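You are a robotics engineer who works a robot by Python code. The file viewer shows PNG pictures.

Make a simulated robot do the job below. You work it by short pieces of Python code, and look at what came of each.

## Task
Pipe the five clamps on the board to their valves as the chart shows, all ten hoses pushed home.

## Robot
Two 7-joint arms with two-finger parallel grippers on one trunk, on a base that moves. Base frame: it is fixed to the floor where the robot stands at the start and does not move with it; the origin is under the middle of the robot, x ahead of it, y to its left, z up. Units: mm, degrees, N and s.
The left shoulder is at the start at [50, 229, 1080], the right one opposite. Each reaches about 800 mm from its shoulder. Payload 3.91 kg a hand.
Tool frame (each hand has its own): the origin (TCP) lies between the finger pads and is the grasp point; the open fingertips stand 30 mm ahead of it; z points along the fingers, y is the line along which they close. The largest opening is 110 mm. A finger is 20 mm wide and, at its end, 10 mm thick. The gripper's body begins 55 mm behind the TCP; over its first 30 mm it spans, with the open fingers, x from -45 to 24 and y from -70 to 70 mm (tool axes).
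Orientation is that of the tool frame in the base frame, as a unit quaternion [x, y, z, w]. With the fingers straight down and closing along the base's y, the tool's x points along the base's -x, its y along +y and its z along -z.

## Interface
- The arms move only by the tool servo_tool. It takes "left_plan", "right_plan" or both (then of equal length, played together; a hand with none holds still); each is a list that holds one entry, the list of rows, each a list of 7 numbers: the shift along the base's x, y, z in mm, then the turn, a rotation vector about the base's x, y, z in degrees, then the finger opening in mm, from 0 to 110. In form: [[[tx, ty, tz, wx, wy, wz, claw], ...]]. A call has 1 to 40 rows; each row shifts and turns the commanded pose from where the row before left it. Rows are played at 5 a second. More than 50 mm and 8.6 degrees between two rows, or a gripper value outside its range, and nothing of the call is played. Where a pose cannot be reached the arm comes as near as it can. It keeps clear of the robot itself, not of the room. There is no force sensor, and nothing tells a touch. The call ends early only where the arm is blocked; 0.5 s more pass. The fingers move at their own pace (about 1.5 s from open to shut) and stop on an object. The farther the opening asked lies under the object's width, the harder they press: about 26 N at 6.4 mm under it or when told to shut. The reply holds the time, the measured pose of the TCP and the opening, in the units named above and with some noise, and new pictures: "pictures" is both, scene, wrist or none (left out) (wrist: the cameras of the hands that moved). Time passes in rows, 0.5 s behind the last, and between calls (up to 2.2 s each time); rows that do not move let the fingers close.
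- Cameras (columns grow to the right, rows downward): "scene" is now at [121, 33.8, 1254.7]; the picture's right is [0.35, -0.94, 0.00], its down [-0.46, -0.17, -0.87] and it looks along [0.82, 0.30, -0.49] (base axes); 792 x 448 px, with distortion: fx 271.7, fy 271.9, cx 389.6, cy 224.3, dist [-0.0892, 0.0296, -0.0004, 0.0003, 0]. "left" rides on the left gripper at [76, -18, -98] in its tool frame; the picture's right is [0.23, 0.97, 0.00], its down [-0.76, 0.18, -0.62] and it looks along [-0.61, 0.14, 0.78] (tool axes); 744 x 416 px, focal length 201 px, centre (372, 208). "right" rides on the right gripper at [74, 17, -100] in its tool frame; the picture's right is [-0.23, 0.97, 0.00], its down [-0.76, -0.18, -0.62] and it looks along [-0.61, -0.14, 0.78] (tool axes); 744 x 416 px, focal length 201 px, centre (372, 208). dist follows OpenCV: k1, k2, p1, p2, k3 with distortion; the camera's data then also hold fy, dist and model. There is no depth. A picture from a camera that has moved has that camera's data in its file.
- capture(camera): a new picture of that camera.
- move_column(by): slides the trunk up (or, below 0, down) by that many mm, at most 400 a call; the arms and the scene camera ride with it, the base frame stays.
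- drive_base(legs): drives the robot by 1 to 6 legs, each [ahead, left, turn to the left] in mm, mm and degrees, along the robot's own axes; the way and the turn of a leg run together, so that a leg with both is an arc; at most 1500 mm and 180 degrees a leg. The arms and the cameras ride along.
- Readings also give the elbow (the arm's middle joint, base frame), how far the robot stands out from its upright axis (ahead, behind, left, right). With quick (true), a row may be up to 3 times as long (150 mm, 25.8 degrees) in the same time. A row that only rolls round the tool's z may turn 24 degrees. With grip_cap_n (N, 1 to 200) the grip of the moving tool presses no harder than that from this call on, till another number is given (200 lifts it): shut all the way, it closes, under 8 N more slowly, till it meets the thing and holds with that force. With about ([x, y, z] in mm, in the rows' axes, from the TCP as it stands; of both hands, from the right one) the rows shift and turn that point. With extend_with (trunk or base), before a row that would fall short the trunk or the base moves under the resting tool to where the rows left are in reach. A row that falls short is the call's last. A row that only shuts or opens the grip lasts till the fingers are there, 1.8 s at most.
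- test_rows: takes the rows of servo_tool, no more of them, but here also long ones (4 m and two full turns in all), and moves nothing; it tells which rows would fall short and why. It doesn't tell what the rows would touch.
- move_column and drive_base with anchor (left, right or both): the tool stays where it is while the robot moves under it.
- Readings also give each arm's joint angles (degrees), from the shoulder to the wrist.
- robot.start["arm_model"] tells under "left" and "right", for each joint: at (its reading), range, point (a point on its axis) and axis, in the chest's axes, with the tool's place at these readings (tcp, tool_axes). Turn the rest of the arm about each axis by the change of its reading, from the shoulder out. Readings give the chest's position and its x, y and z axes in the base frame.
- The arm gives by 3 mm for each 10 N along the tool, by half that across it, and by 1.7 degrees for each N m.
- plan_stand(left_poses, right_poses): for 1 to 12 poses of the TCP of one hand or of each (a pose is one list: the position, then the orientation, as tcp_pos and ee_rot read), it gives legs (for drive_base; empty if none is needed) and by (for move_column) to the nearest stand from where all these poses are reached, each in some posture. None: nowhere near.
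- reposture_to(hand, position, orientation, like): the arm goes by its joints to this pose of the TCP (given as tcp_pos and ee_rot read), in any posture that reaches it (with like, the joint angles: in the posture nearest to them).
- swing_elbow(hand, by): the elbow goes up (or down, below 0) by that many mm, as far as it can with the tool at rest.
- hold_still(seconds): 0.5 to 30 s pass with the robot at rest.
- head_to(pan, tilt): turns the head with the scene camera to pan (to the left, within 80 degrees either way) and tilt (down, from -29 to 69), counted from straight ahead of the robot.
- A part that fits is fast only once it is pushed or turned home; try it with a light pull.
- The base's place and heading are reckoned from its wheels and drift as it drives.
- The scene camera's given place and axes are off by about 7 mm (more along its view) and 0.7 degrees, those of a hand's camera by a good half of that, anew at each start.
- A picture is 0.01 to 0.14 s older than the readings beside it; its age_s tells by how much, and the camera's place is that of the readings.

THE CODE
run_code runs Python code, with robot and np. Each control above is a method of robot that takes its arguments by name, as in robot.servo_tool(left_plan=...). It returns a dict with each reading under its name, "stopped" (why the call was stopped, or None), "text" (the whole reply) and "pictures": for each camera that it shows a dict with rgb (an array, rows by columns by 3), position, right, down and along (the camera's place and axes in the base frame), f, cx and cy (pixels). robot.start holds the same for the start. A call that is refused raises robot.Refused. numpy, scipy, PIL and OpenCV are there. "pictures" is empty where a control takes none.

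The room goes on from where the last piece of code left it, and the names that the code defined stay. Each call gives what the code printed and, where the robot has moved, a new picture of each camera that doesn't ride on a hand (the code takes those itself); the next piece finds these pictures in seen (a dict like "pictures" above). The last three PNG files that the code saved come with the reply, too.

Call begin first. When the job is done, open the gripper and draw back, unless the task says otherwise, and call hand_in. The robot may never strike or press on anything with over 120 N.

Request:
begin()

```text
The code runs in /workdir/runs/start0.
time_s: 0.0
left_tcp_pos: [363.0, 205.1, 1302.4]
left_ee_rot: [0.0, 1.0, 0.0, 0.001]
left_width: 109.9
left_joint angles: [163.2, 26.7, -127.1, 71.9, 147.2, -115.2, 36.6]
left_elbow: [142.4, 356.5, 1349.5]
right_tcp_pos: [277.1, -82.6, 1244.0]
right_ee_rot: [0.0, 1.0, 0.0, 0.0]
right_width: 110.1
right_joint angles: [136.5, 25.6, -75.7, 94.1, 139.4, -115.2, 85.9]
right_elbow: [247.0, -346.0, 1292.2]
trunk travel left (down, up): [-300.0, 203.0]
robot x, y, heading: [1.1, -2.1, -0.2]
stands out: [410.0, 295.0, 428.0, 411.0]
chest position: [-0.0, -0.6, 1079.6]
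chest axes: [[1.0, 0.0, 0.0], [0.0, 1.0, 0.0], [0.0, 0.0, 1.0]]
head pan, tilt: [20.2, 29.5]
at 0 s; pictures: scene
```

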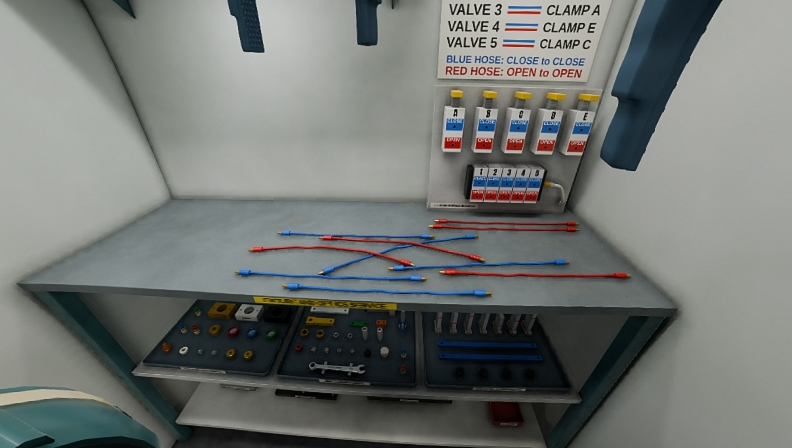

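```python
import json, time
from PIL import Image
s=robot.start
for k,v in s.items():
    if k not in('pictures','text'): print(k, v)
print({k:(v if k!='rgb' else v.shape) for k,v in s['pictures']['scene'].items()})
print([m for m in dir(robot) if not m.startswith('_')])
r=robot.head_to(pan=0,tilt=5)
print(r['text'])
Image.fromarray(r['pictures']['scene']['rgb']).resize((1584,896),Image.LANCZOS).save('a.png')
```

```text
stopped None
time_s 0.0
left_tcp_pos [363.0, 205.1, 1302.4]
left_ee_rot [0.0, 1.0, 0.0, 0.001]
left_width 109.9
left_joint angles [163.2, 26.7, -127.1, 71.9, 147.2, -115.2, 36.6]
left_elbow [142.4, 356.5, 1349.5]
right_tcp_pos [277.1, -82.6, 1244.0]
right_ee_rot [0.0, 1.0, 0.0, 0.0]
right_width 110.1
right_joint angles [136.5, 25.6, -75.7, 94.1, 139.4, -115.2, 85.9]
right_elbow [247.0, -346.0, 1292.2]
trunk travel left (down, up) [-300.0, 203.0]
robot x, y, heading [1.1, -2.1, -0.2]
stands out [410.0, 295.0, 428.0, 411.0]
chest position [-0.0, -0.6, 1079.6]
chest axes [[1.0, 0.0, 0.0], [0.0, 1.0, 0.0], [0.0, 0.0, 1.0]]
head pan, tilt [20.2, 29.5]
arm_model {'left': {'at': [163.19, 26.65, -127.08, 71.88, 147.24, -115.17, 36.6], 'range': [[-66.0, 170.0], [-23.0, 147.0], [-147.0, 147.0], [2.0, 144.0], [-164.0, 164.0], [-115.0, 115.0], [-172.0, 172.0]], 'point': [[50.0, 164.6, 0.0], [50.0, 229.0, 0.0], [74.0, 270.7, 79.6], [143.8, 353.8, 268.6], [214.3, 315.1, 324.7], [362.6, 205.3, 411.6], [362.7, 205.3, 356.6]], 'axis': [[0.0, -1.0, 0.0], [-0.9572, 0.0, 0.2893], [-0.2585, -0.4486, -0.8555], [0.6855, 0.5388, -0.4897], [-0.7273, 0.5381, -0.426], [-0.5949, -0.8038, 0.0002], [-0.0005, 0.0006, 1.0]], 'slides': [False, False, False, False, False, False, False], 'tcp': [362.7, 205.2, 221.6], 'tool_axes': [[-1.0, -0.0016, -0.0005], [-0.0016, 1.0, -0.0006], [0.0005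, -0.0006, -1.0]]}, 'right': {'at': [136.52, 25.63, -75.72, 94.1, 139.36, -115.17, 85.92], 'range': [[-66.0, 170.0], [-23.0, 147.0], [-147.0, 147.0], [2.0, 144.0], [-164.0, 164.0], [-115.0, 115.0], [-172.0, 172.0]], 'point': [[50.0, -164.6, 0.0], [50.0, -229.0, 0.0], [107.7, -269.2, 60.8], [244.5, -345.6, 212.3], [263.3, -266.3, 266.9], [276.5, -82.2, 353.8], [276.5, -82.2, 298.8]], 'axis': [[0.0, -1.0, 0.0], [0.7257, 0.0, -0.688], [0.6204, -0.4325, 0.6543], [-0.7766, -0.2223, 0.5894], [0.0648, 0.9025, 0.4258], [0.9974, -0.0715, -0.0002], [-0.0002, 0.0006, -1.0]], 'slides': [False, False, False, False, False, False, False], 'tcp': [276.4, -82.1, 163.8], 'tool_axes': [[-1.0, 0.0003, 0.0002], [0.0003, 1.0, 0.0006], [-0.0002, 0.0006, -1.0]]}}
{'position': array([ 121. ,   33.8, 1254.7]), 'right': array([ 0.3459, -0.9383,  0.    ]), 'down': array([-0.4621, -0.1704, -0.8703]), 'along': array([ 0.8166,  0.301 , -0.4925]), 'f': 271.7, 'cx': 389.6, 'cy': 224.3, 'fy': 271.9, 'dist': array([-0.0892,  0.0296, -0.0004,  0.0003,  0.    ]), 'model': 'radial', 'age_s': 0.032, 'rgb': (448, 792, 3)}
['Refused', 'start']
time_s: 1.3
left_tcp_pos: [363.0, 205.1, 1302.4]
left_ee_rot: [0.0, 1.0, 0.0, 0.001]
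left_width: 109.9
left_joint angles: [163.2, 26.6, -127.1, 71.9, 147.2, -115.2, 36.6]
left_elbow: [142.4, 356.5, 1349.5]
right_tcp_pos: [277.1, -82.6, 1244.0]
right_ee_rot: [0.0, 1.0, 0.0, 0.0]
right_width: 110.1
right_joint angles: [136.5, 25.6, -75.7, 94.1, 139.4, -115.2, 85.9]
right_elbow: [247.0, -346.0, 1292.2]
trunk travel left (down, up): [-300.0, 203.0]
robot x, y, heading: [1.1, -2.1, -0.2]
stands out: [410.0, 295.0, 428.0, 411.0]
chest position: [-0.0, -0.6, 1079.6]
chest axes: [[1.0, 0.0, 0.0], [0.0, 1.0, 0.0], [0.0, 0.0, 1.0]]
head pan, tilt: [0.1, 5.1]
at 1 s; pictures: scene, a.png
```

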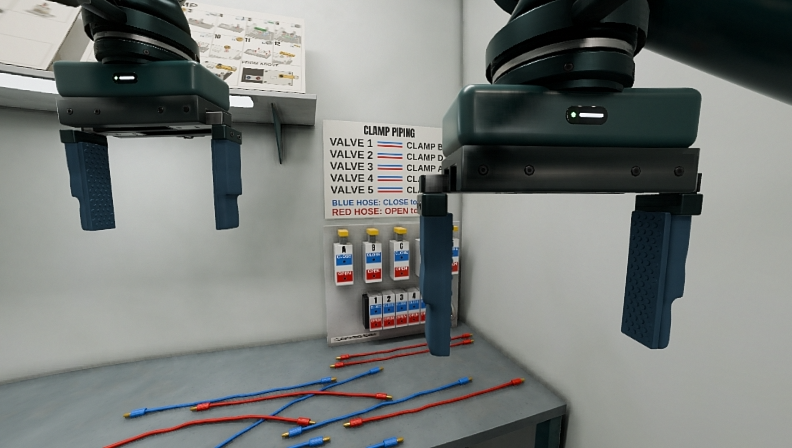

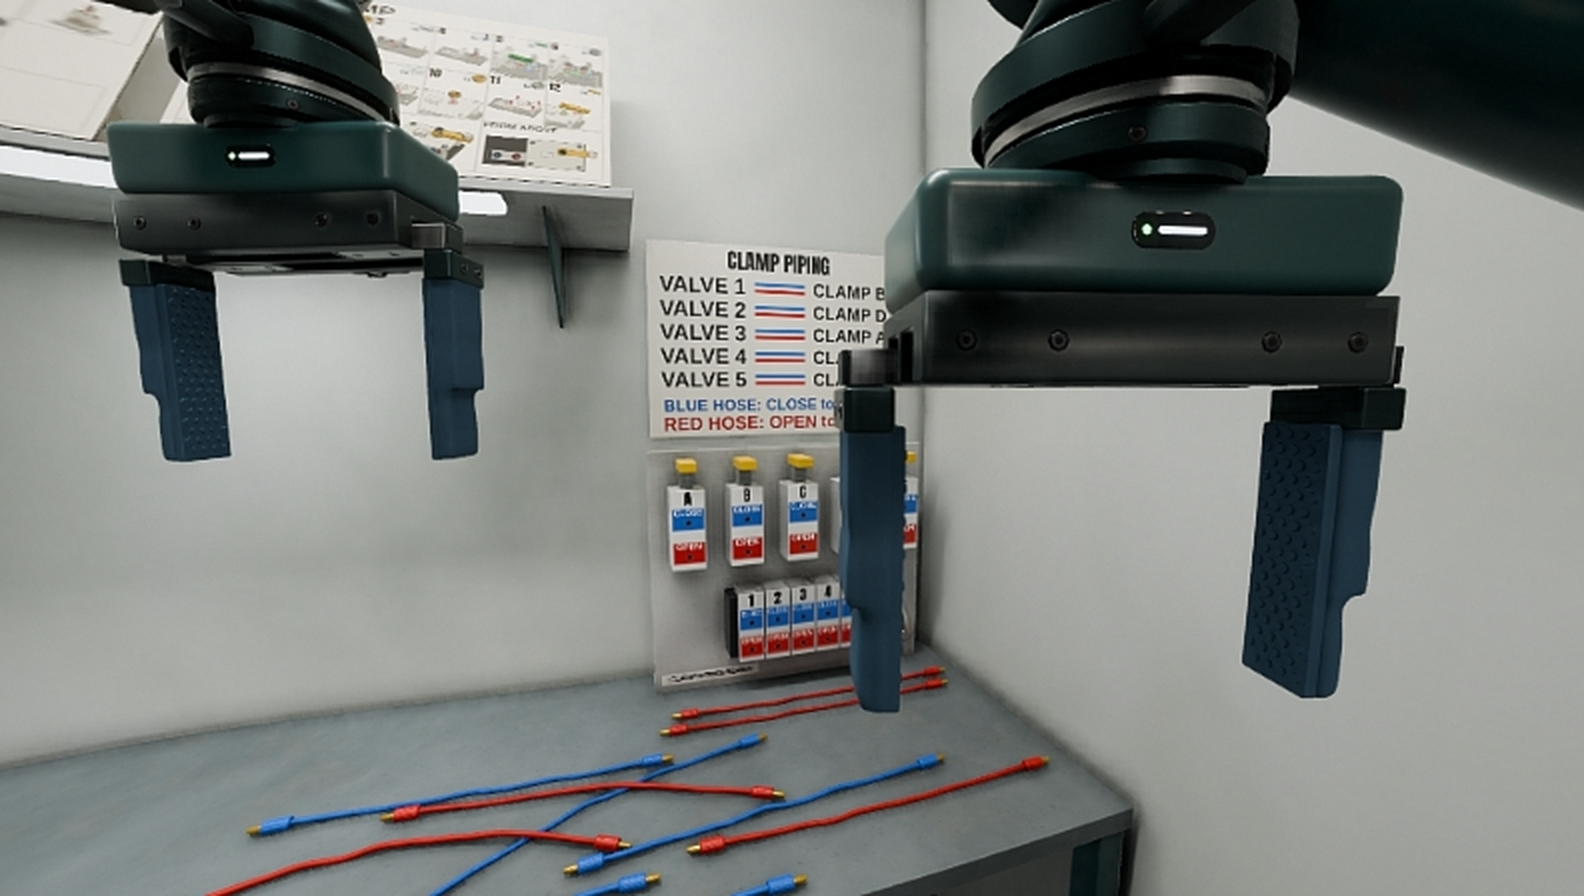

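```python
import cv2, os, pickle
from scipy.spatial.transform import Rotation as Rot
from PIL import ImageDraw
np.set_printoptions(precision=2,suppress=True,linewidth=160)
def Kof(p): return np.array([[p['f'],0,p['cx']],[0,p.get('fy',p['f']),p['cy']],[0,0,1.]])
def Dof(p): return np.array(p['dist'],float) if p.get('dist') is not None else np.zeros(5)
def Rof(p): return np.array([p['right'],p['down'],p['along']],float).T
def ray(p,u,v):
    n=cv2.undistortPointsIter(np.array([[[u,v]]],float),Kof(p),Dof(p),None,None,(3,50,1e-9))[0,0]
    d=Rof(p)@np.array([n[0],n[1],1.]); return np.array(p['position'],float),d/np.linalg.norm(d)
def proj(p,X):
    X=np.atleast_2d(np.array(X,float)); c=(X-p['position'])@Rof(p)
    return cv2.projectPoints(c,np.zeros(3),np.zeros(3),Kof(p),Dof(p))[0][:,0,:]
def tri(obs):
    A=np.zeros((3,3));b=np.zeros(3)
    for p,u,v in obs:
        o,d=ray(p,u,v);M=np.eye(3)-np.outer(d,d);A+=M;b+=M@o
    X=np.linalg.solve(A,b)
    return X,[proj(p,X)[0]-[u,v] for p,u,v in obs]
def onplane(p,u,v,p0,n):
    o,d=ray(p,u,v);n=np.array(n,float);return o+d*((np.array(p0)-o)@n)/(d@n)
def onz(p,u,v,z): return onplane(p,u,v,[0,0,z],[0,0,1])
def show(p,name,box=None,s=2,grid=0,pts=None):
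    im=Image.fromarray(p['rgb'] if isinstance(p,dict) else p)
    if box is None: box=(0,0,im.width,im.height)
    box=[int(round(b)) for b in box]
    im=im.crop(box).resize((int((box[2]-box[0])*s),int((box[3]-box[1])*s)),Image.BICUBIC)
    d=ImageDraw.Draw(im)
    if grid:
        for u in range((box[0]//grid+1)*grid,box[2],grid):
            x=(u+.5-box[0])*s; d.line([x,0,x,8],fill=(255,255,0)); d.text((x+2,8),str(u),fill=(255,0,255))
        for v in range((box[1]//grid+1)*grid,box[3],grid):
            y=(v+.5-box[1])*s; d.line([0,y,8,y],fill=(255,255,0)); d.text((10,y-5),str(v),fill=(255,0,255))
    if pts is not None:
        for u,v in pts:
            x=(u+.5-box[0])*s;y=(v+.5-box[1])*s
            for a,b in((3,8),(-3,-8)):
                d.line([x+a,y,x+b,y],fill=(0,255,0));d.line([x,y+a,x,y+b],fill=(0,255,0))
    if name: im.save(name)
    return im
P0=robot.start['pictures']['scene']; P1=r['pictures']['scene']
a=robot.capture(camera='left'); print(a.keys()); PL=a['pictures']['left']
b=robot.capture(camera='right'); PR=b['pictures']['right']
print({k:v for k,v in PL.items() if k!='rgb'}); print({k:v for k,v in PR.items() if k!='rgb'})
show(PL,'a.png');show(PR,'b.png');show(P0,'c.png',grid=50)
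```

```text
dict_keys(['stopped', 'text', 'taken', 'pictures'])
{'position': array([ 287.5,  187.6, 1400. ]), 'right': array([-0.23,  0.97,  0.  ]), 'down': array([0.76, 0.18, 0.62]), 'along': array([ 0.61,  0.14, -0.78]), 'f': 201.3, 'cx': 372.0, 'cy': 208.0, 'age_s': 0.022}
{'position': array([ 202. ,  -64.6, 1342.1]), 'right': array([0.23, 0.97, 0.  ]), 'down': array([ 0.76, -0.18,  0.62]), 'along': array([ 0.61, -0.14, -0.78]), 'f': 201.3, 'cx': 372.0, 'cy': 208.0, 'age_s': 0.04}
at 1 s; pictures: a.png, b.png, c.png
```

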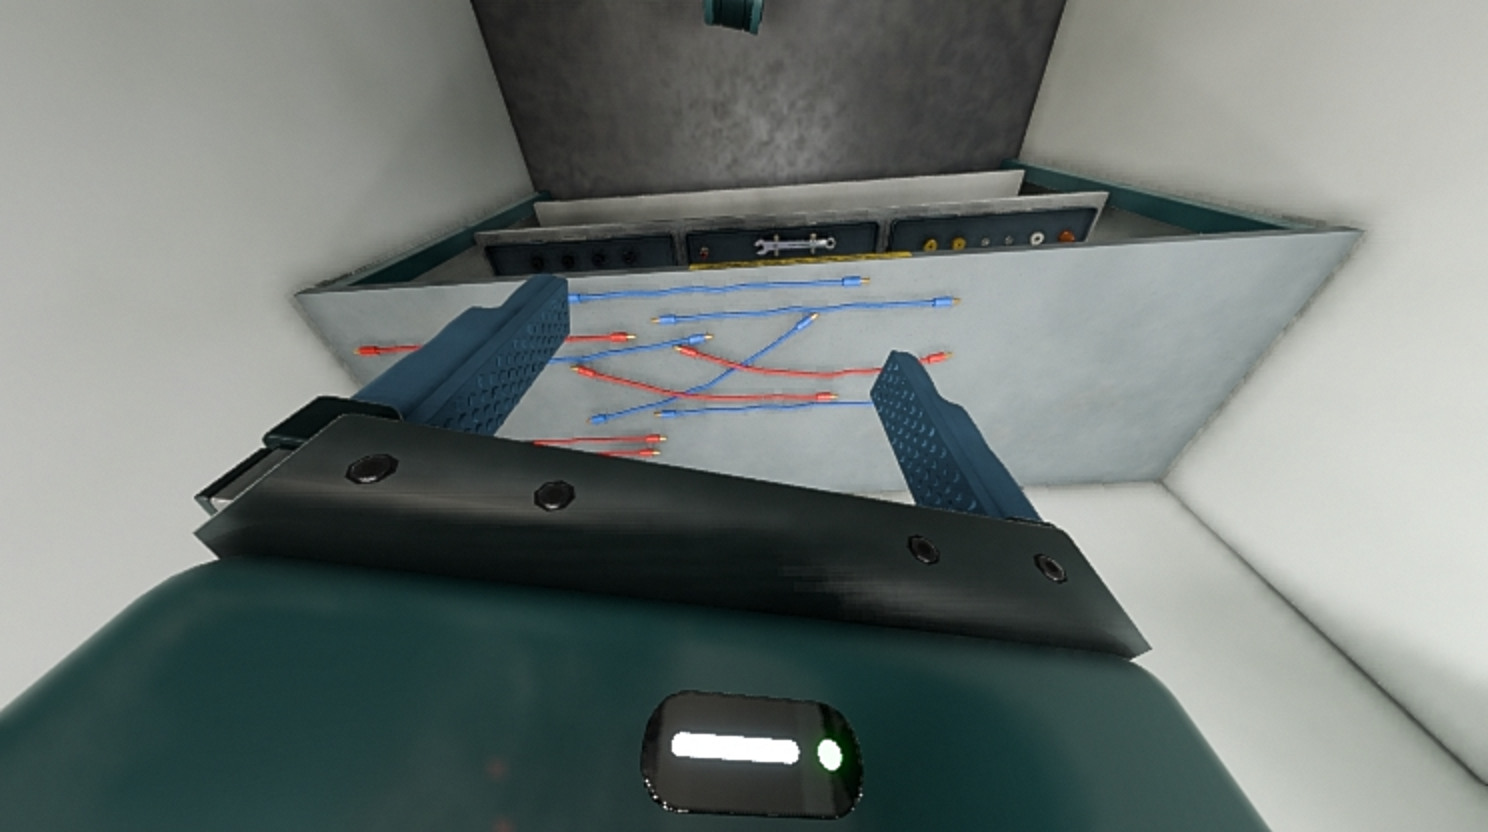

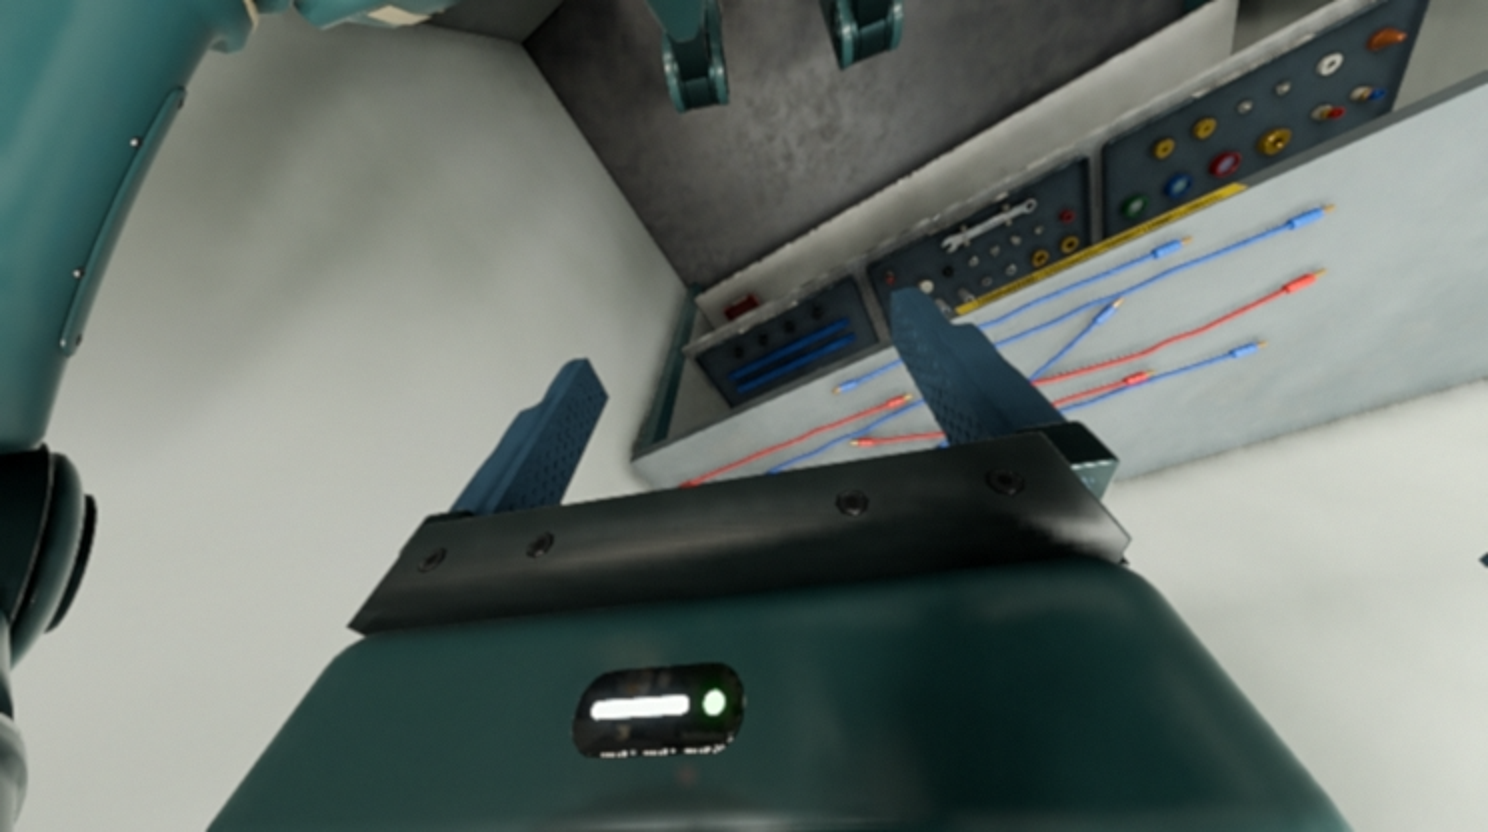

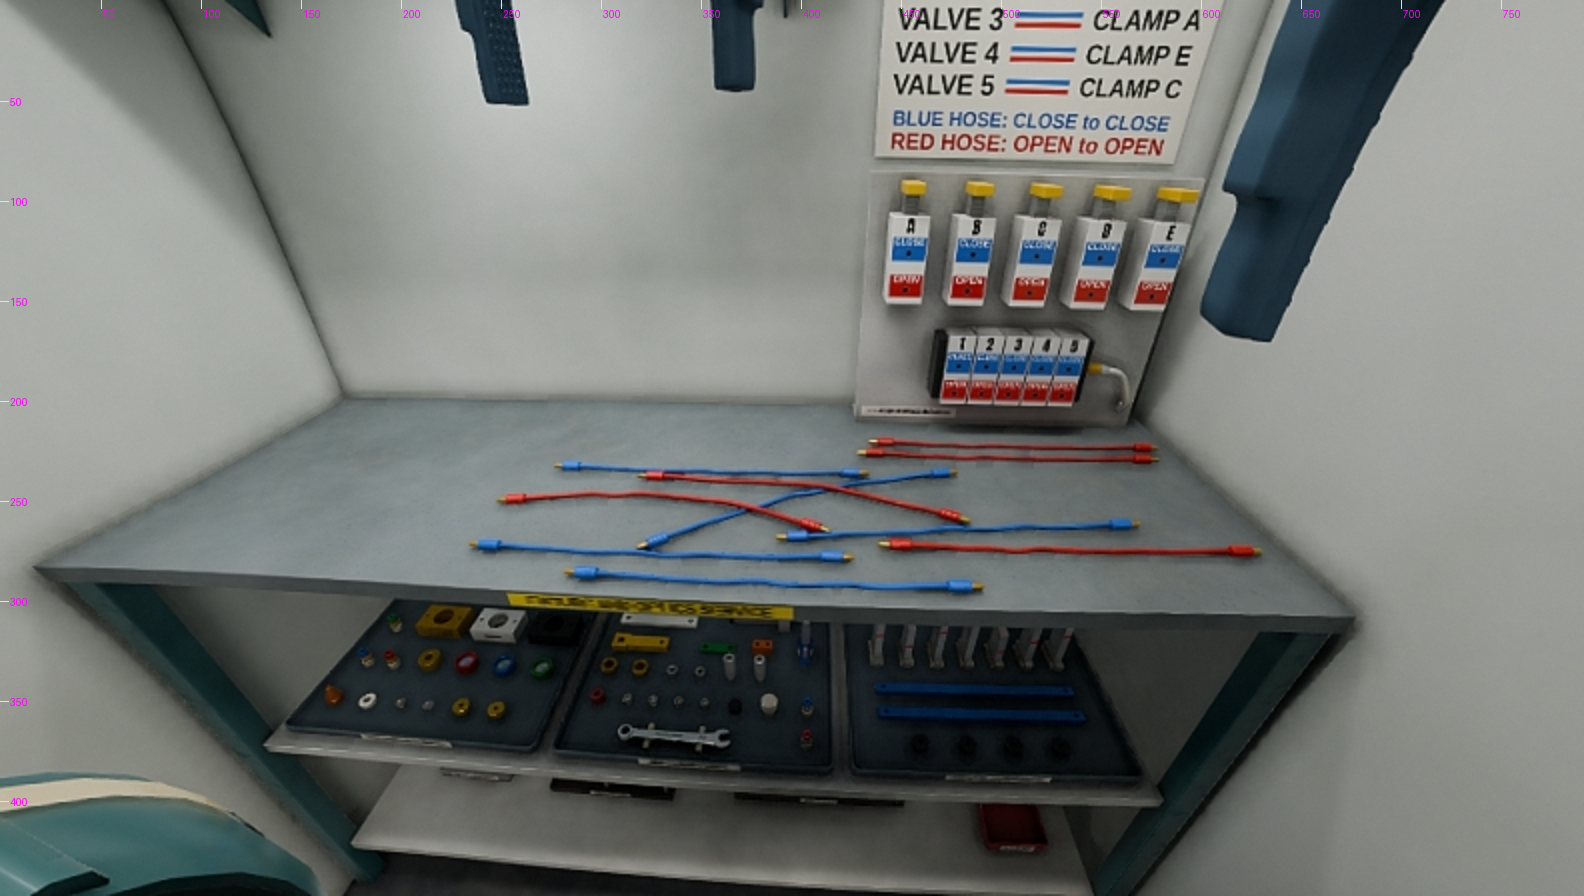

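```python
print('FR',tri([(P0,677,309),(PL,148,147),(PR,316,229)]))
print('FL',tri([(P0,17,284),(PL,681,116)]))
print('BL',tri([(P0,171,199),(PL,581,240)]))
print('h1',tri([(P0,243,272),(PL,472,151),(PR,652,109)]))
print('h2',tri([(P0,291,286),(PL,427,141),(PR,583,125)]))
print('h3',tri([(P0,257,249),(PL,467,179),(PR,649,141)]))
print('h4',tri([(P0,621,275),(PL,184,175)]))
print('h5',tri([(P0,441,221),(PL,327,219)]))
for z in (850,860,870):
  print(z,[onz(P0,u,v,z) for u,v in[(677,309),(17,284),(171,199),(428,209),(564,213),(570,208)]])
```

```text
FR (array([ 622.21, -351.62,  874.57]), [array([-4.77,  2.29]), array([-1.94, -2.89]), array([-0.1 ,  3.56])])
FL (array([240.85, 993.81, 845.37]), [array([-2.35,  0.03]), array([-1.8 ,  0.61])])
BL (array([ 680.98, 1133.55,  853.  ]), [array([-0.76, -0.08]), array([-0.82,  0.12])])
h1 (array([443.35, 507.64, 865.6 ]), [array([-0.66,  0.46]), array([-0.69,  0.27]), array([0.67, 0.16])])
h2 (array([446.5 , 375.47, 864.89]), [array([-0.53,  0.59]), array([-0.72,  0.43]), array([ 0.76, -0.07])])
h3 (array([522.98, 538.37, 869.96]), [array([-0.15,  0.35]), array([ 0.08, -0.33]), array([0.13, 0.84])])
h4 (array([ 699.83, -285.24,  880.62]), [array([-2.25,  0.81]), array([-2.  ,  0.33])])
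h5 (array([764.44, 134.66, 899.13]), [array([-3.97,  1.42]), array([-3.26,  1.17])])
850 [array([ 665.43, -389.11,  850.  ]), array([241.03, 978.74, 850.  ]), array([ 685.81, 1138.18,  850.  ]), array([934.73, 196.02, 850.  ]), array([1068.64, -245.84,  850.  ]), array([1120.57, -274.54,  850.  ])]
860 [array([ 651.97, -378.66,  860.  ]), array([238.07, 955.39, 860.  ]), array([ 671.85, 1110.89,  860.  ]), array([914.62, 192.01, 860.  ]), array([1045.22, -238.93,  860.  ]), array([1095.87, -266.92,  860.  ])]
870 [array([ 638.52, -368.21,  870.  ]), array([235.1 , 932.04, 870.  ]), array([ 657.89, 1083.6 ,  870.  ]), array([894.52, 188.  , 870.  ]), array([1021.8 , -232.02,  870.  ]), array([1071.17, -259.3 ,  870.  ])]
at 1 s; pictures: none, as the robot has not moved
```

```python
ims=[]
LOOK={}
for pan,tilt in[(-70,45),(75,45),(10,69)]:
    r=robot.head_to(pan=pan,tilt=tilt); LOOK[(pan,tilt)]=r['pictures']['scene']
for n,k in zip('abc',LOOK): show(LOOK[k],n+'.png',s=1.5,grid=50)
```

```text
at 8 s; pictures: scene, a.png, b.png, c.png
```

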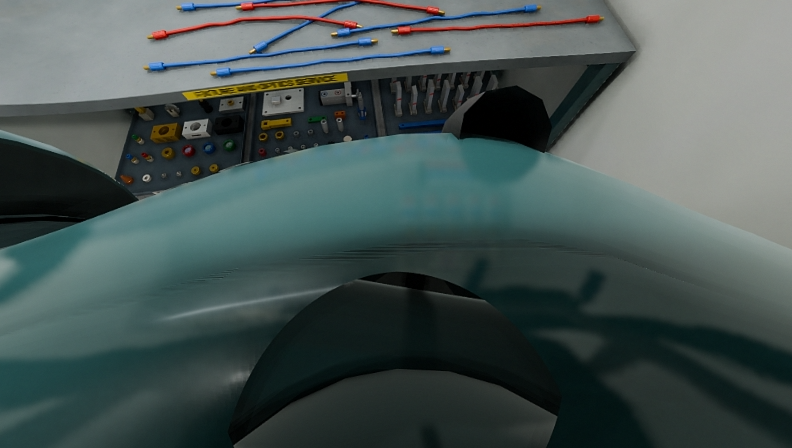

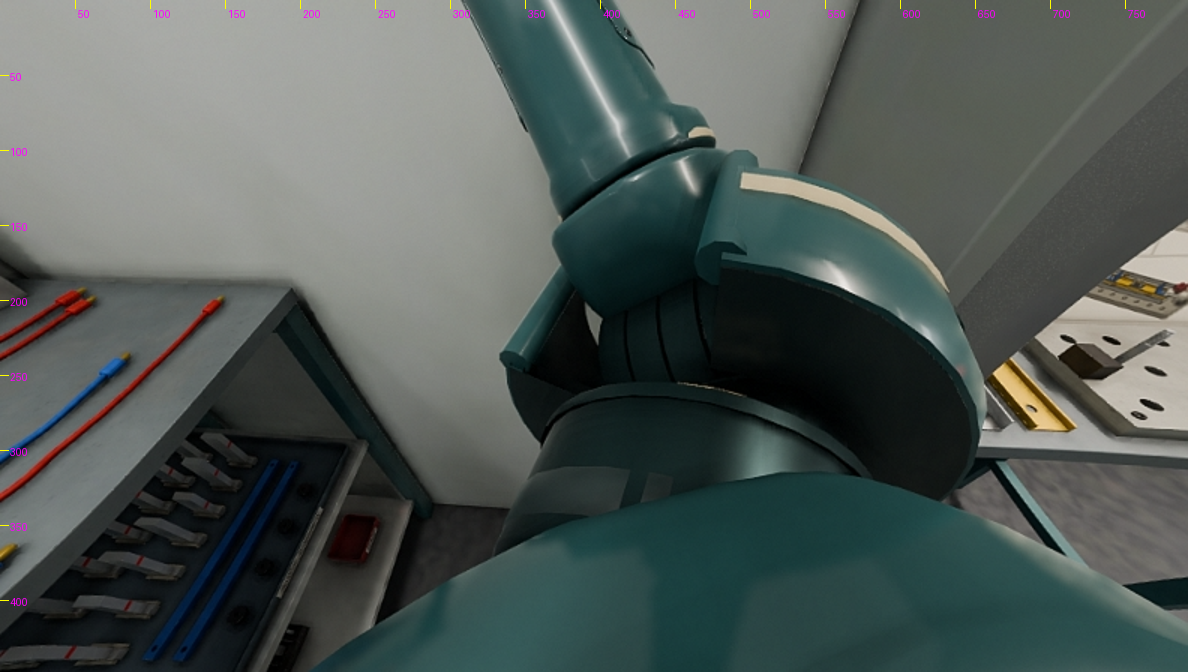

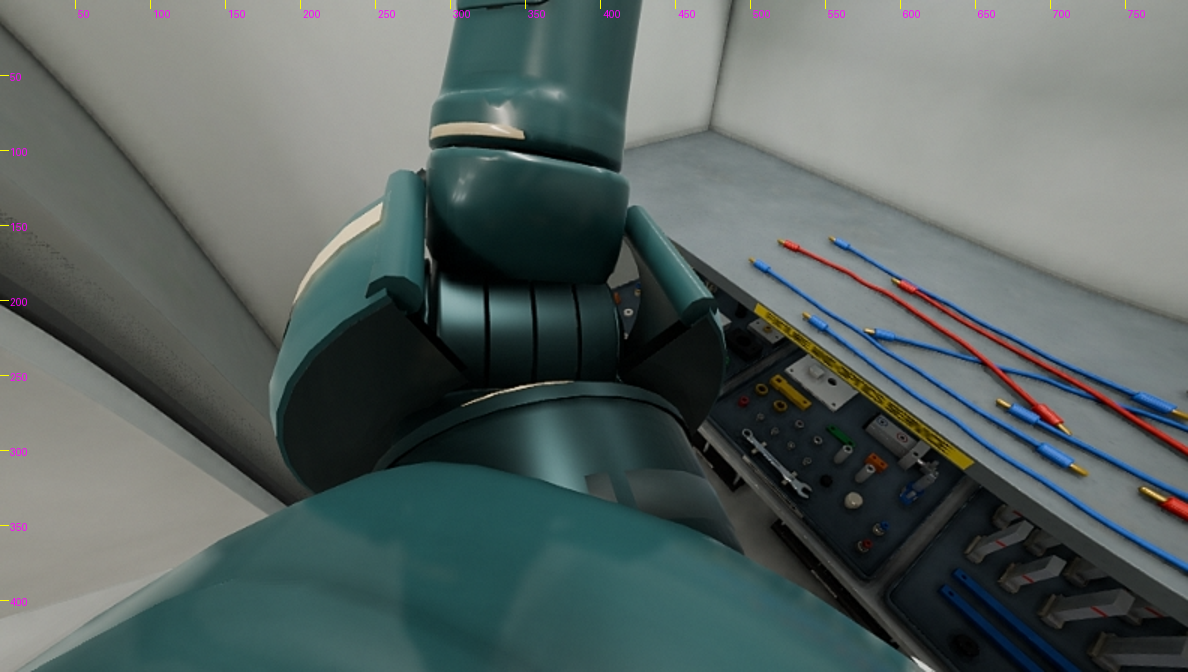

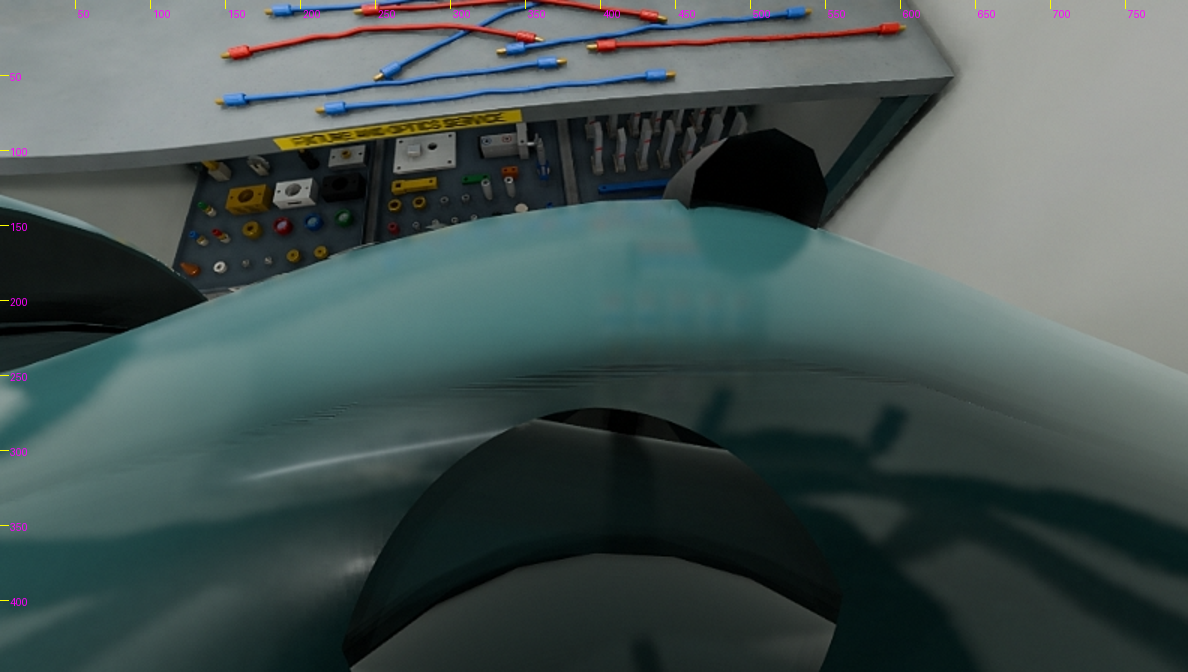

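```python
for z in (0,100,150): print(z,onz(PR,348,50,z),onz(PR,348,25,z),onz(PR,434,30,z),onz(PR,434,8,z))
print('wall foot',onz(PR,263,22,0),onz(PR,345,142,0),onz(PL,236,2,0),onz(PL,266,95,0))
print('bench foot',onz(PR,347,146,0),onz(PL,270,97,0),onz(PL,508,82,0))
AM=robot.start['arm_model']
def fk(h,q,chest=np.array([0,0,1079.6]),Rc=np.eye(3)):
    m=AM[h];R=np.eye(3);t=np.zeros(3);pts=[];axs=[]
    for i in range(7):
        p=np.array(m['point'][i]);a=np.array(m['axis'][i]);a=a/np.linalg.norm(a)
        pts.append(R@p+t);axs.append(R@a)
        Ri=Rot.from_rotvec(a*np.radians(q[i]-m['at'][i])).as_matrix()
        t=R@(p-Ri@p)+t;R=R@Ri
    tcp=R@np.array(m['tcp'])+t;Rt=R@np.array(m['tool_axes']).T
    return Rc@tcp+chest,Rc@Rt,np.array(pts)@Rc.T+chest,np.array(axs)@Rc.T
print(fk('right',[0,0,0,2,0,0,0]))
print(fk('left',[0,0,0,2,0,0,0]))
import inspect
try: print(inspect.signature(robot.servo_tool))
except Exception as e: print(e)
t=robot.test_rows(right_plan=[[[0,0,0,0,0,0,110]]]);print(t)
```

```text
0 [ 181.93 -187.24    0.  ] [  88.91 -158.04    0.  ] [204.76 255.28   0.  ] [124.84 258.54  -0.  ]
100 [ 183.43 -178.1   100.  ] [  97.34 -151.07  100.  ] [204.56 231.45 100.  ] [130.58 234.46 100.  ]
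150 [ 184.17 -173.53  150.  ] [ 101.55 -147.59  150.  ] [204.45 219.53 150.  ] [133.46 222.42 150.  ]
wall foot [ -16.64 -560.87    0.  ] [ 645.08 -353.82    0.  ] [ 272.19 -500.19    0.  ] [ 660.43 -393.23    0.  ]
bench foot [ 674.69 -349.09    0.  ] [ 666.19 -370.16    0.  ] [ 258.41 1010.48    0.  ]
(array([  67.07, -228.9 ,  279.16]), array([[-1.  , -0.  ,  0.04],
       [-0.  ,  1.  ,  0.  ],
       [-0.04,  0.  , -1.  ]]), array([[  50.  , -164.6 , 1079.6 ],
       [  50.  , -229.  , 1079.6 ],
       [  49.97, -228.99,  986.64],
       [  69.98, -229.01,  769.61],
       [  53.34, -228.96,  672.93],
       [  60.52, -228.93,  469.05],
       [  62.42, -228.94,  414.08]]), array([[ 0.  , -1.  ,  0.  ],
       [-1.  ,  0.  , -0.  ],
       [ 0.  ,  0.  , -1.  ],
       [ 0.  , -1.  , -0.  ],
       [ 0.03,  0.  , -1.  ],
       [ 0.  , -1.  , -0.  ],
       [ 0.04,  0.  , -1.  ]]))
(array([ 67.13, 228.91, 279.21]), array([[-1.  , -0.  ,  0.03],
       [-0.  ,  1.  , -0.  ],
       [-0.03, -0.  , -1.  ]]), array([[  50.  ,  164.6 , 1079.6 ],
       [  50.  ,  229.  , 1079.6 ],
       [  50.04,  228.98,  986.59],
       [  70.08,  228.92,  769.57],
       [  53.45,  228.92,  672.94],
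       [  60.55,  228.86,  469.1 ],
       [  62.5 ,  228.93,  414.13]]), array([[ 0.  , -1.  ,  0.  ],
       [ 1.  ,  0.  , -0.  ],
       [ 0.  , -0.  ,  1.  ],
       [ 0.  , -1.  , -0.  ],
       [-0.03, -0.  ,  1.  ],
       [ 0.  , -1.  ,  0.  ],
       [-0.03,  0.  ,  1.  ]]))
(**given)
{'stopped': None, 'text': 'every row is in reach', 'every row is in reach': '', 'pictures': {}}
at 8 s; pictures: scene
```

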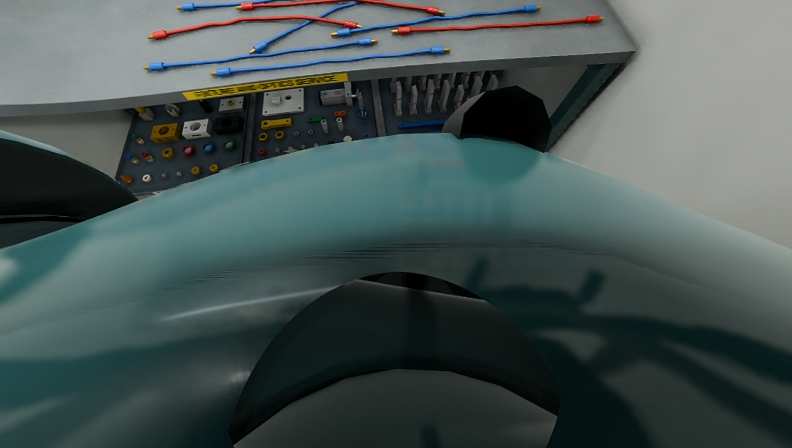

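```python
from scipy.optimize import least_squares
ANG=17.2
RW=Rot.from_euler('z',ANG,degrees=True).as_matrix()   # bench frame W -> base frame
ST={}
def upd(r):
    for k,v in r.items():
        if k not in('pictures','text'): ST[k]=v
    if r.get('stopped'): print('STOPPED',r['stopped'])
    return r
def pose(h): return RW.T@np.array(ST[h+'_tcp_pos']),RW.T@Rot.from_quat(ST[h+'_ee_rot']).as_matrix()
def toW(p):
    q=dict(p)
    for k in('position','right','down','along'): q[k]=RW.T@np.array(p[k])
    return q
def chest(): return RW.T@np.array(ST['chest position']),RW.T@np.array(ST['chest axes']).T
def Rtool(yaw,tilt,roll=0):
    # fingers down, tilted by 'tilt' toward heading 'yaw'; roll 0: camera behind/below
    return Rot.from_euler('z',yaw,degrees=True).as_matrix()@Rot.from_euler('y',-tilt,degrees=True).as_matrix()@np.diag([-1,1,-1.])@Rot.from_euler('z',roll,degrees=True).as_matrix()
def ik(h,p,R,q0=None,c=None,Rc=None,qpref=None,w=0.02):
    if c is None: c,Rc=chest()
    if Rc is None: Rc=np.eye(3)
    rg=np.array(AM[h]['range']);lo=rg[:,0]+3;hi=rg[:,1]-3
    if qpref is None: qpref=np.array([20,20,0,80,0,0,0.])
    if q0 is None: q0=qpref
    ww=np.array([.3,1,.6,.3,.4,.5,.3])*w
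    def f(q):
        t,Rt,pts,_=fk(h,q,c,Rc)
        return np.r_[t-p,Rot.from_matrix(Rt@R.T).as_rotvec()*300,(q-qpref)*ww]
    s=least_squares(f,np.clip(q0,lo+.1,hi-.1),bounds=(lo,hi))
    return s.x,np.linalg.norm(s.fun[:6]),fk(h,s.x,c,Rc)[2][3]
r=upd(robot.move_column(by=150))
r=upd(robot.drive_base(legs=[[0,0,17.4]]))
r=upd(robot.head_to(pan=-15,tilt=35))
print(r['text'])
for h,p,R in[('right',[480,-230,1050],Rtool(0,45)),('left',[480,230,1050],Rtool(0,45))]:
    print(h,ik(h,np.array(p),R))
```

```text
time_s: 12.8
left_tcp_pos: [283.8, 305.3, 1451.8]
left_ee_rot: [-0.155, 0.988, 0.0, 0.0]
left_width: 109.9
left_joint angles: [163.2, 26.6, -127.0, 71.9, 147.2, -115.2, 36.6]
left_elbow: [29.7, 381.6, 1499.2]
right_tcp_pos: [288.4, 5.4, 1392.9]
right_ee_rot: [-0.153, 0.988, 0.0, -0.001]
right_width: 110.1
right_joint angles: [136.5, 25.7, -75.7, 94.2, 139.3, -115.1, 85.9]
right_elbow: [338.1, -254.6, 1442.5]
trunk travel left (down, up): [-450.0, 53.0]
robot x, y, heading: [-4.9, -0.8, 17.7]
stands out: [410.0, 295.0, 428.0, 411.0]
chest position: [-0.7, 0.2, 1230.2]
chest axes: [[0.9527, 0.3038, 0.0], [-0.3038, 0.9527, 0.0], [0.0, 0.0, 1.0]]
head pan, tilt: [-15.1, 34.9]
right (array([ 19.99,  20.72, -10.15, 129.18,  13.82, -99.87,  21.17]), np.float64(0.003496509464244282), array([ 170.24, -333.54,  963.27]))
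left (array([ 20.95,  20.23, -11.59, 128.4 ,  13.67, -99.63,  21.3 ]), np.float64(0.003484451042535707), array([169.44, 334.21, 964.24]))
at 13 s; pictures: scene
```

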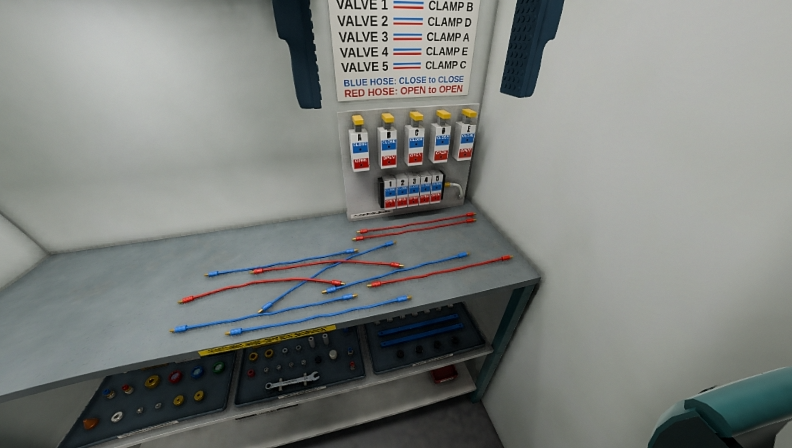

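```python
PS1=toW(seen['scene'])
def jpath(h,q1,q0=None):
    q0=np.array(ST[h+'_joint angles']) if q0 is None else q0;c,Rc=chest()
    for a in np.linspace(0,1,9):
        t,R,pts,_=fk(h,q0+(q1-q0)*a,c,Rc);print('%.2f'%a,'tcp',t.round(),'wrist',pts[5].round(),'elbow',pts[3].round())
qr=ik('right',np.array([500,-230,1150.]),Rtool(0,55))[0];print(qr);jpath('right',qr)
ql=ik('left',np.array([500,260,1150.]),Rtool(0,55))[0];print(ql);jpath('left',ql)
show(PS1,'a.png',box=(320,0,500,240),s=4,grid=20)
```

```text
[  34.16   21.16  -10.23  129.92   15.7  -104.32   21.9 ]
0.00 tcp [ 277.  -79. 1394.] wrist [ 276.  -80. 1584.] elbow [ 247. -343. 1442.]
0.12 tcp [ 321.  -69. 1356.] wrist [ 301.  -80. 1544.] elbow [ 288. -341. 1397.]
0.25 tcp [ 360.  -59. 1323.] wrist [ 320.  -87. 1506.] elbow [ 319. -339. 1343.]
0.38 tcp [ 395.  -52. 1295.] wrist [ 336. -101. 1469.] elbow [ 337. -338. 1284.]
0.50 tcp [ 429.  -54. 1271.] wrist [ 349. -120. 1430.] elbow [ 342. -336. 1221.]
0.62 tcp [ 460.  -71. 1248.] wrist [ 357. -145. 1390.] elbow [ 334. -336. 1159.]
0.75 tcp [ 487. -106. 1222.] wrist [ 361. -172. 1347.] elbow [ 312. -335. 1099.]
0.88 tcp [ 503. -160. 1189.] wrist [ 357. -201. 1303.] elbow [ 277. -335. 1046.]
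1.00 tcp [ 500. -230. 1150.] wrist [ 344. -230. 1259.] elbow [ 232. -335. 1001.]
[  33.1    23.66   -6.47  128.8    19.99 -102.04   19.66]
0.00 tcp [ 360.  208. 1452.] wrist [ 360.  208. 1642.] elbow [ 140.  355. 1499.]
0.12 tcp [ 403.  177. 1377.] wrist [ 404.  145. 1564.] elbow [ 209.  352. 1466.]
0.25 tcp [ 432.  143. 1312.] wrist [ 417.  102. 1497.] elbow [ 266.  349. 1416.]
0.38 tcp [ 450.  108. 1261.] wrist [ 412.   81. 1445.] elbow [ 308.  348. 1352.]
0.50 tcp [ 463.   81. 1228.] wrist [ 401.   85. 1408.] elbow [ 331.  347. 1279.]
0.62 tcp [ 478.   74. 1211.] wrist [ 392.  110. 1377.] elbow [ 333.  348. 1202.]
0.75 tcp [ 496.   99. 1200.] wrist [ 384.  153. 1343.] elbow [ 315.  349. 1126.]
0.88 tcp [ 510.  163. 1181.] wrist [ 371.  206. 1303.] elbow [ 276.  351. 1058.]
1.00 tcp [ 500.  260. 1150.] wrist [ 344.  260. 1259.] elbow [ 219.  354. 1002.]
at 13 s; pictures: a.png
```

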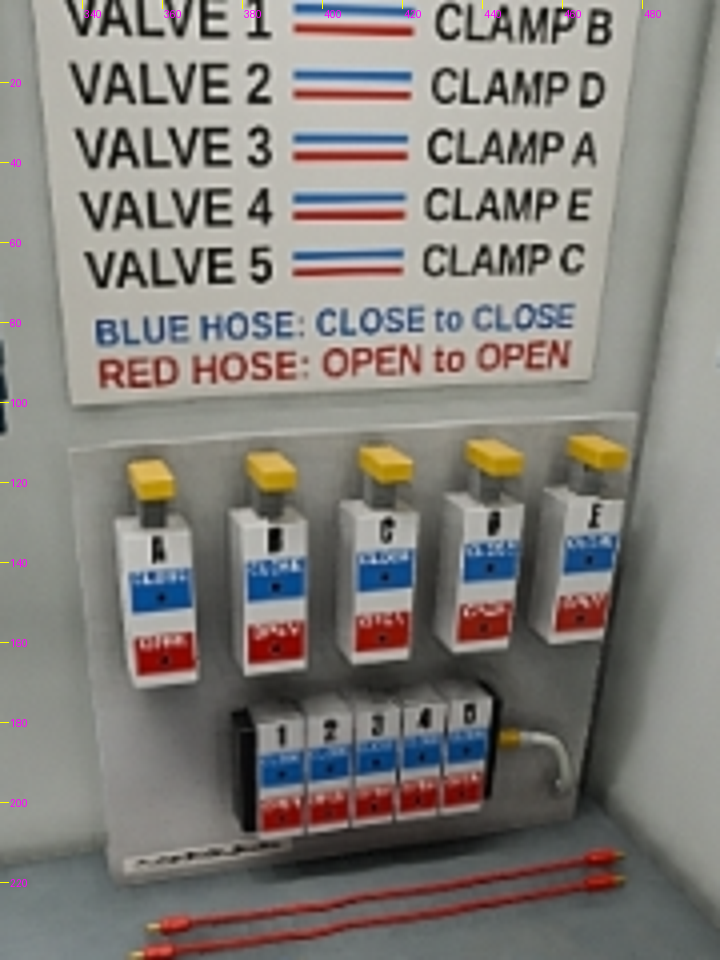

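```python
def repost(h,p,R,q):
    return upd(robot.reposture_to(hand=h,position=[float(x) for x in RW@np.array(p,float)],orientation=[float(x) for x in Rot.from_matrix(RW@R).as_quat()],like=[float(x) for x in q]))
r=repost('right',[500,-230,1150.],Rtool(0,55),qr);print(r['text'])
r=repost('left',[500,260,1150.],Rtool(0,55),ql);print(r['text'])
def cap(c): return toW(robot.capture(camera=c)['pictures'][c])
A=cap('right');B=cap('left');show(A,'a.png',grid=50);show(B,'b.png',grid=50)
```

```text
time_s: 15.5
left_tcp_pos: [283.6, 305.2, 1452.0]
left_ee_rot: [-0.155, 0.988, 0.0, 0.0]
left_width: 109.9
left_joint angles: [163.2, 26.4, -127.1, 71.5, 147.4, -115.4, 36.4]
left_elbow: [31.1, 381.3, 1499.1]
right_tcp_pos: [545.1, -72.0, 1149.4]
right_ee_rot: [-0.134, 0.877, 0.07, 0.457]
right_width: 110.1
right_joint angles: [73.7, 61.8, -65.0, 130.0, 40.7, -79.4, 65.8]
right_elbow: [347.4, -407.2, 1188.9]
trunk travel left (down, up): [-450.0, 53.0]
robot x, y, heading: [-4.9, -0.8, 17.7]
stands out: [529.0, 295.0, 427.0, 559.0]
chest position: [-0.3, 1.1, 1228.2]
chest axes: [[0.9527, 0.3038, 0.0002], [-0.3038, 0.9527, 0.0], [-0.0002, -0.0001, 1.0]]
head pan, tilt: [-15.1, 34.9]
time_s: 19.7
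left_tcp_pos: [399.8, 396.5, 1150.3]
left_ee_rot: [-0.134, 0.877, 0.068, 0.457]
left_width: 109.9
left_joint angles: [50.6, 57.6, -37.5, 128.9, 38.9, -83.3, 52.0]
left_elbow: [41.6, 519.9, 1129.8]
right_tcp_pos: [544.9, -71.8, 1149.7]
right_ee_rot: [-0.134, 0.877, 0.07, 0.457]
right_width: 110.1
right_joint angles: [72.5, 61.6, -63.9, 130.1, 40.5, -79.8, 65.5]
right_elbow: [348.5, -403.3, 1190.5]
trunk travel left (down, up): [-450.0, 53.0]
robot x, y, heading: [-4.9, -0.8, 17.7]
stands out: [533.0, 295.0, 556.0, 559.0]
chest position: [-0.9, 0.9, 1229.5]
chest axes: [[0.9527, 0.3038, 0.0], [-0.3038, 0.9527, 0.0], [0.0, 0.0, 1.0]]
head pan, tilt: [-15.1, 34.9]
at 20 s; pictures: scene, a.png, b.png
```

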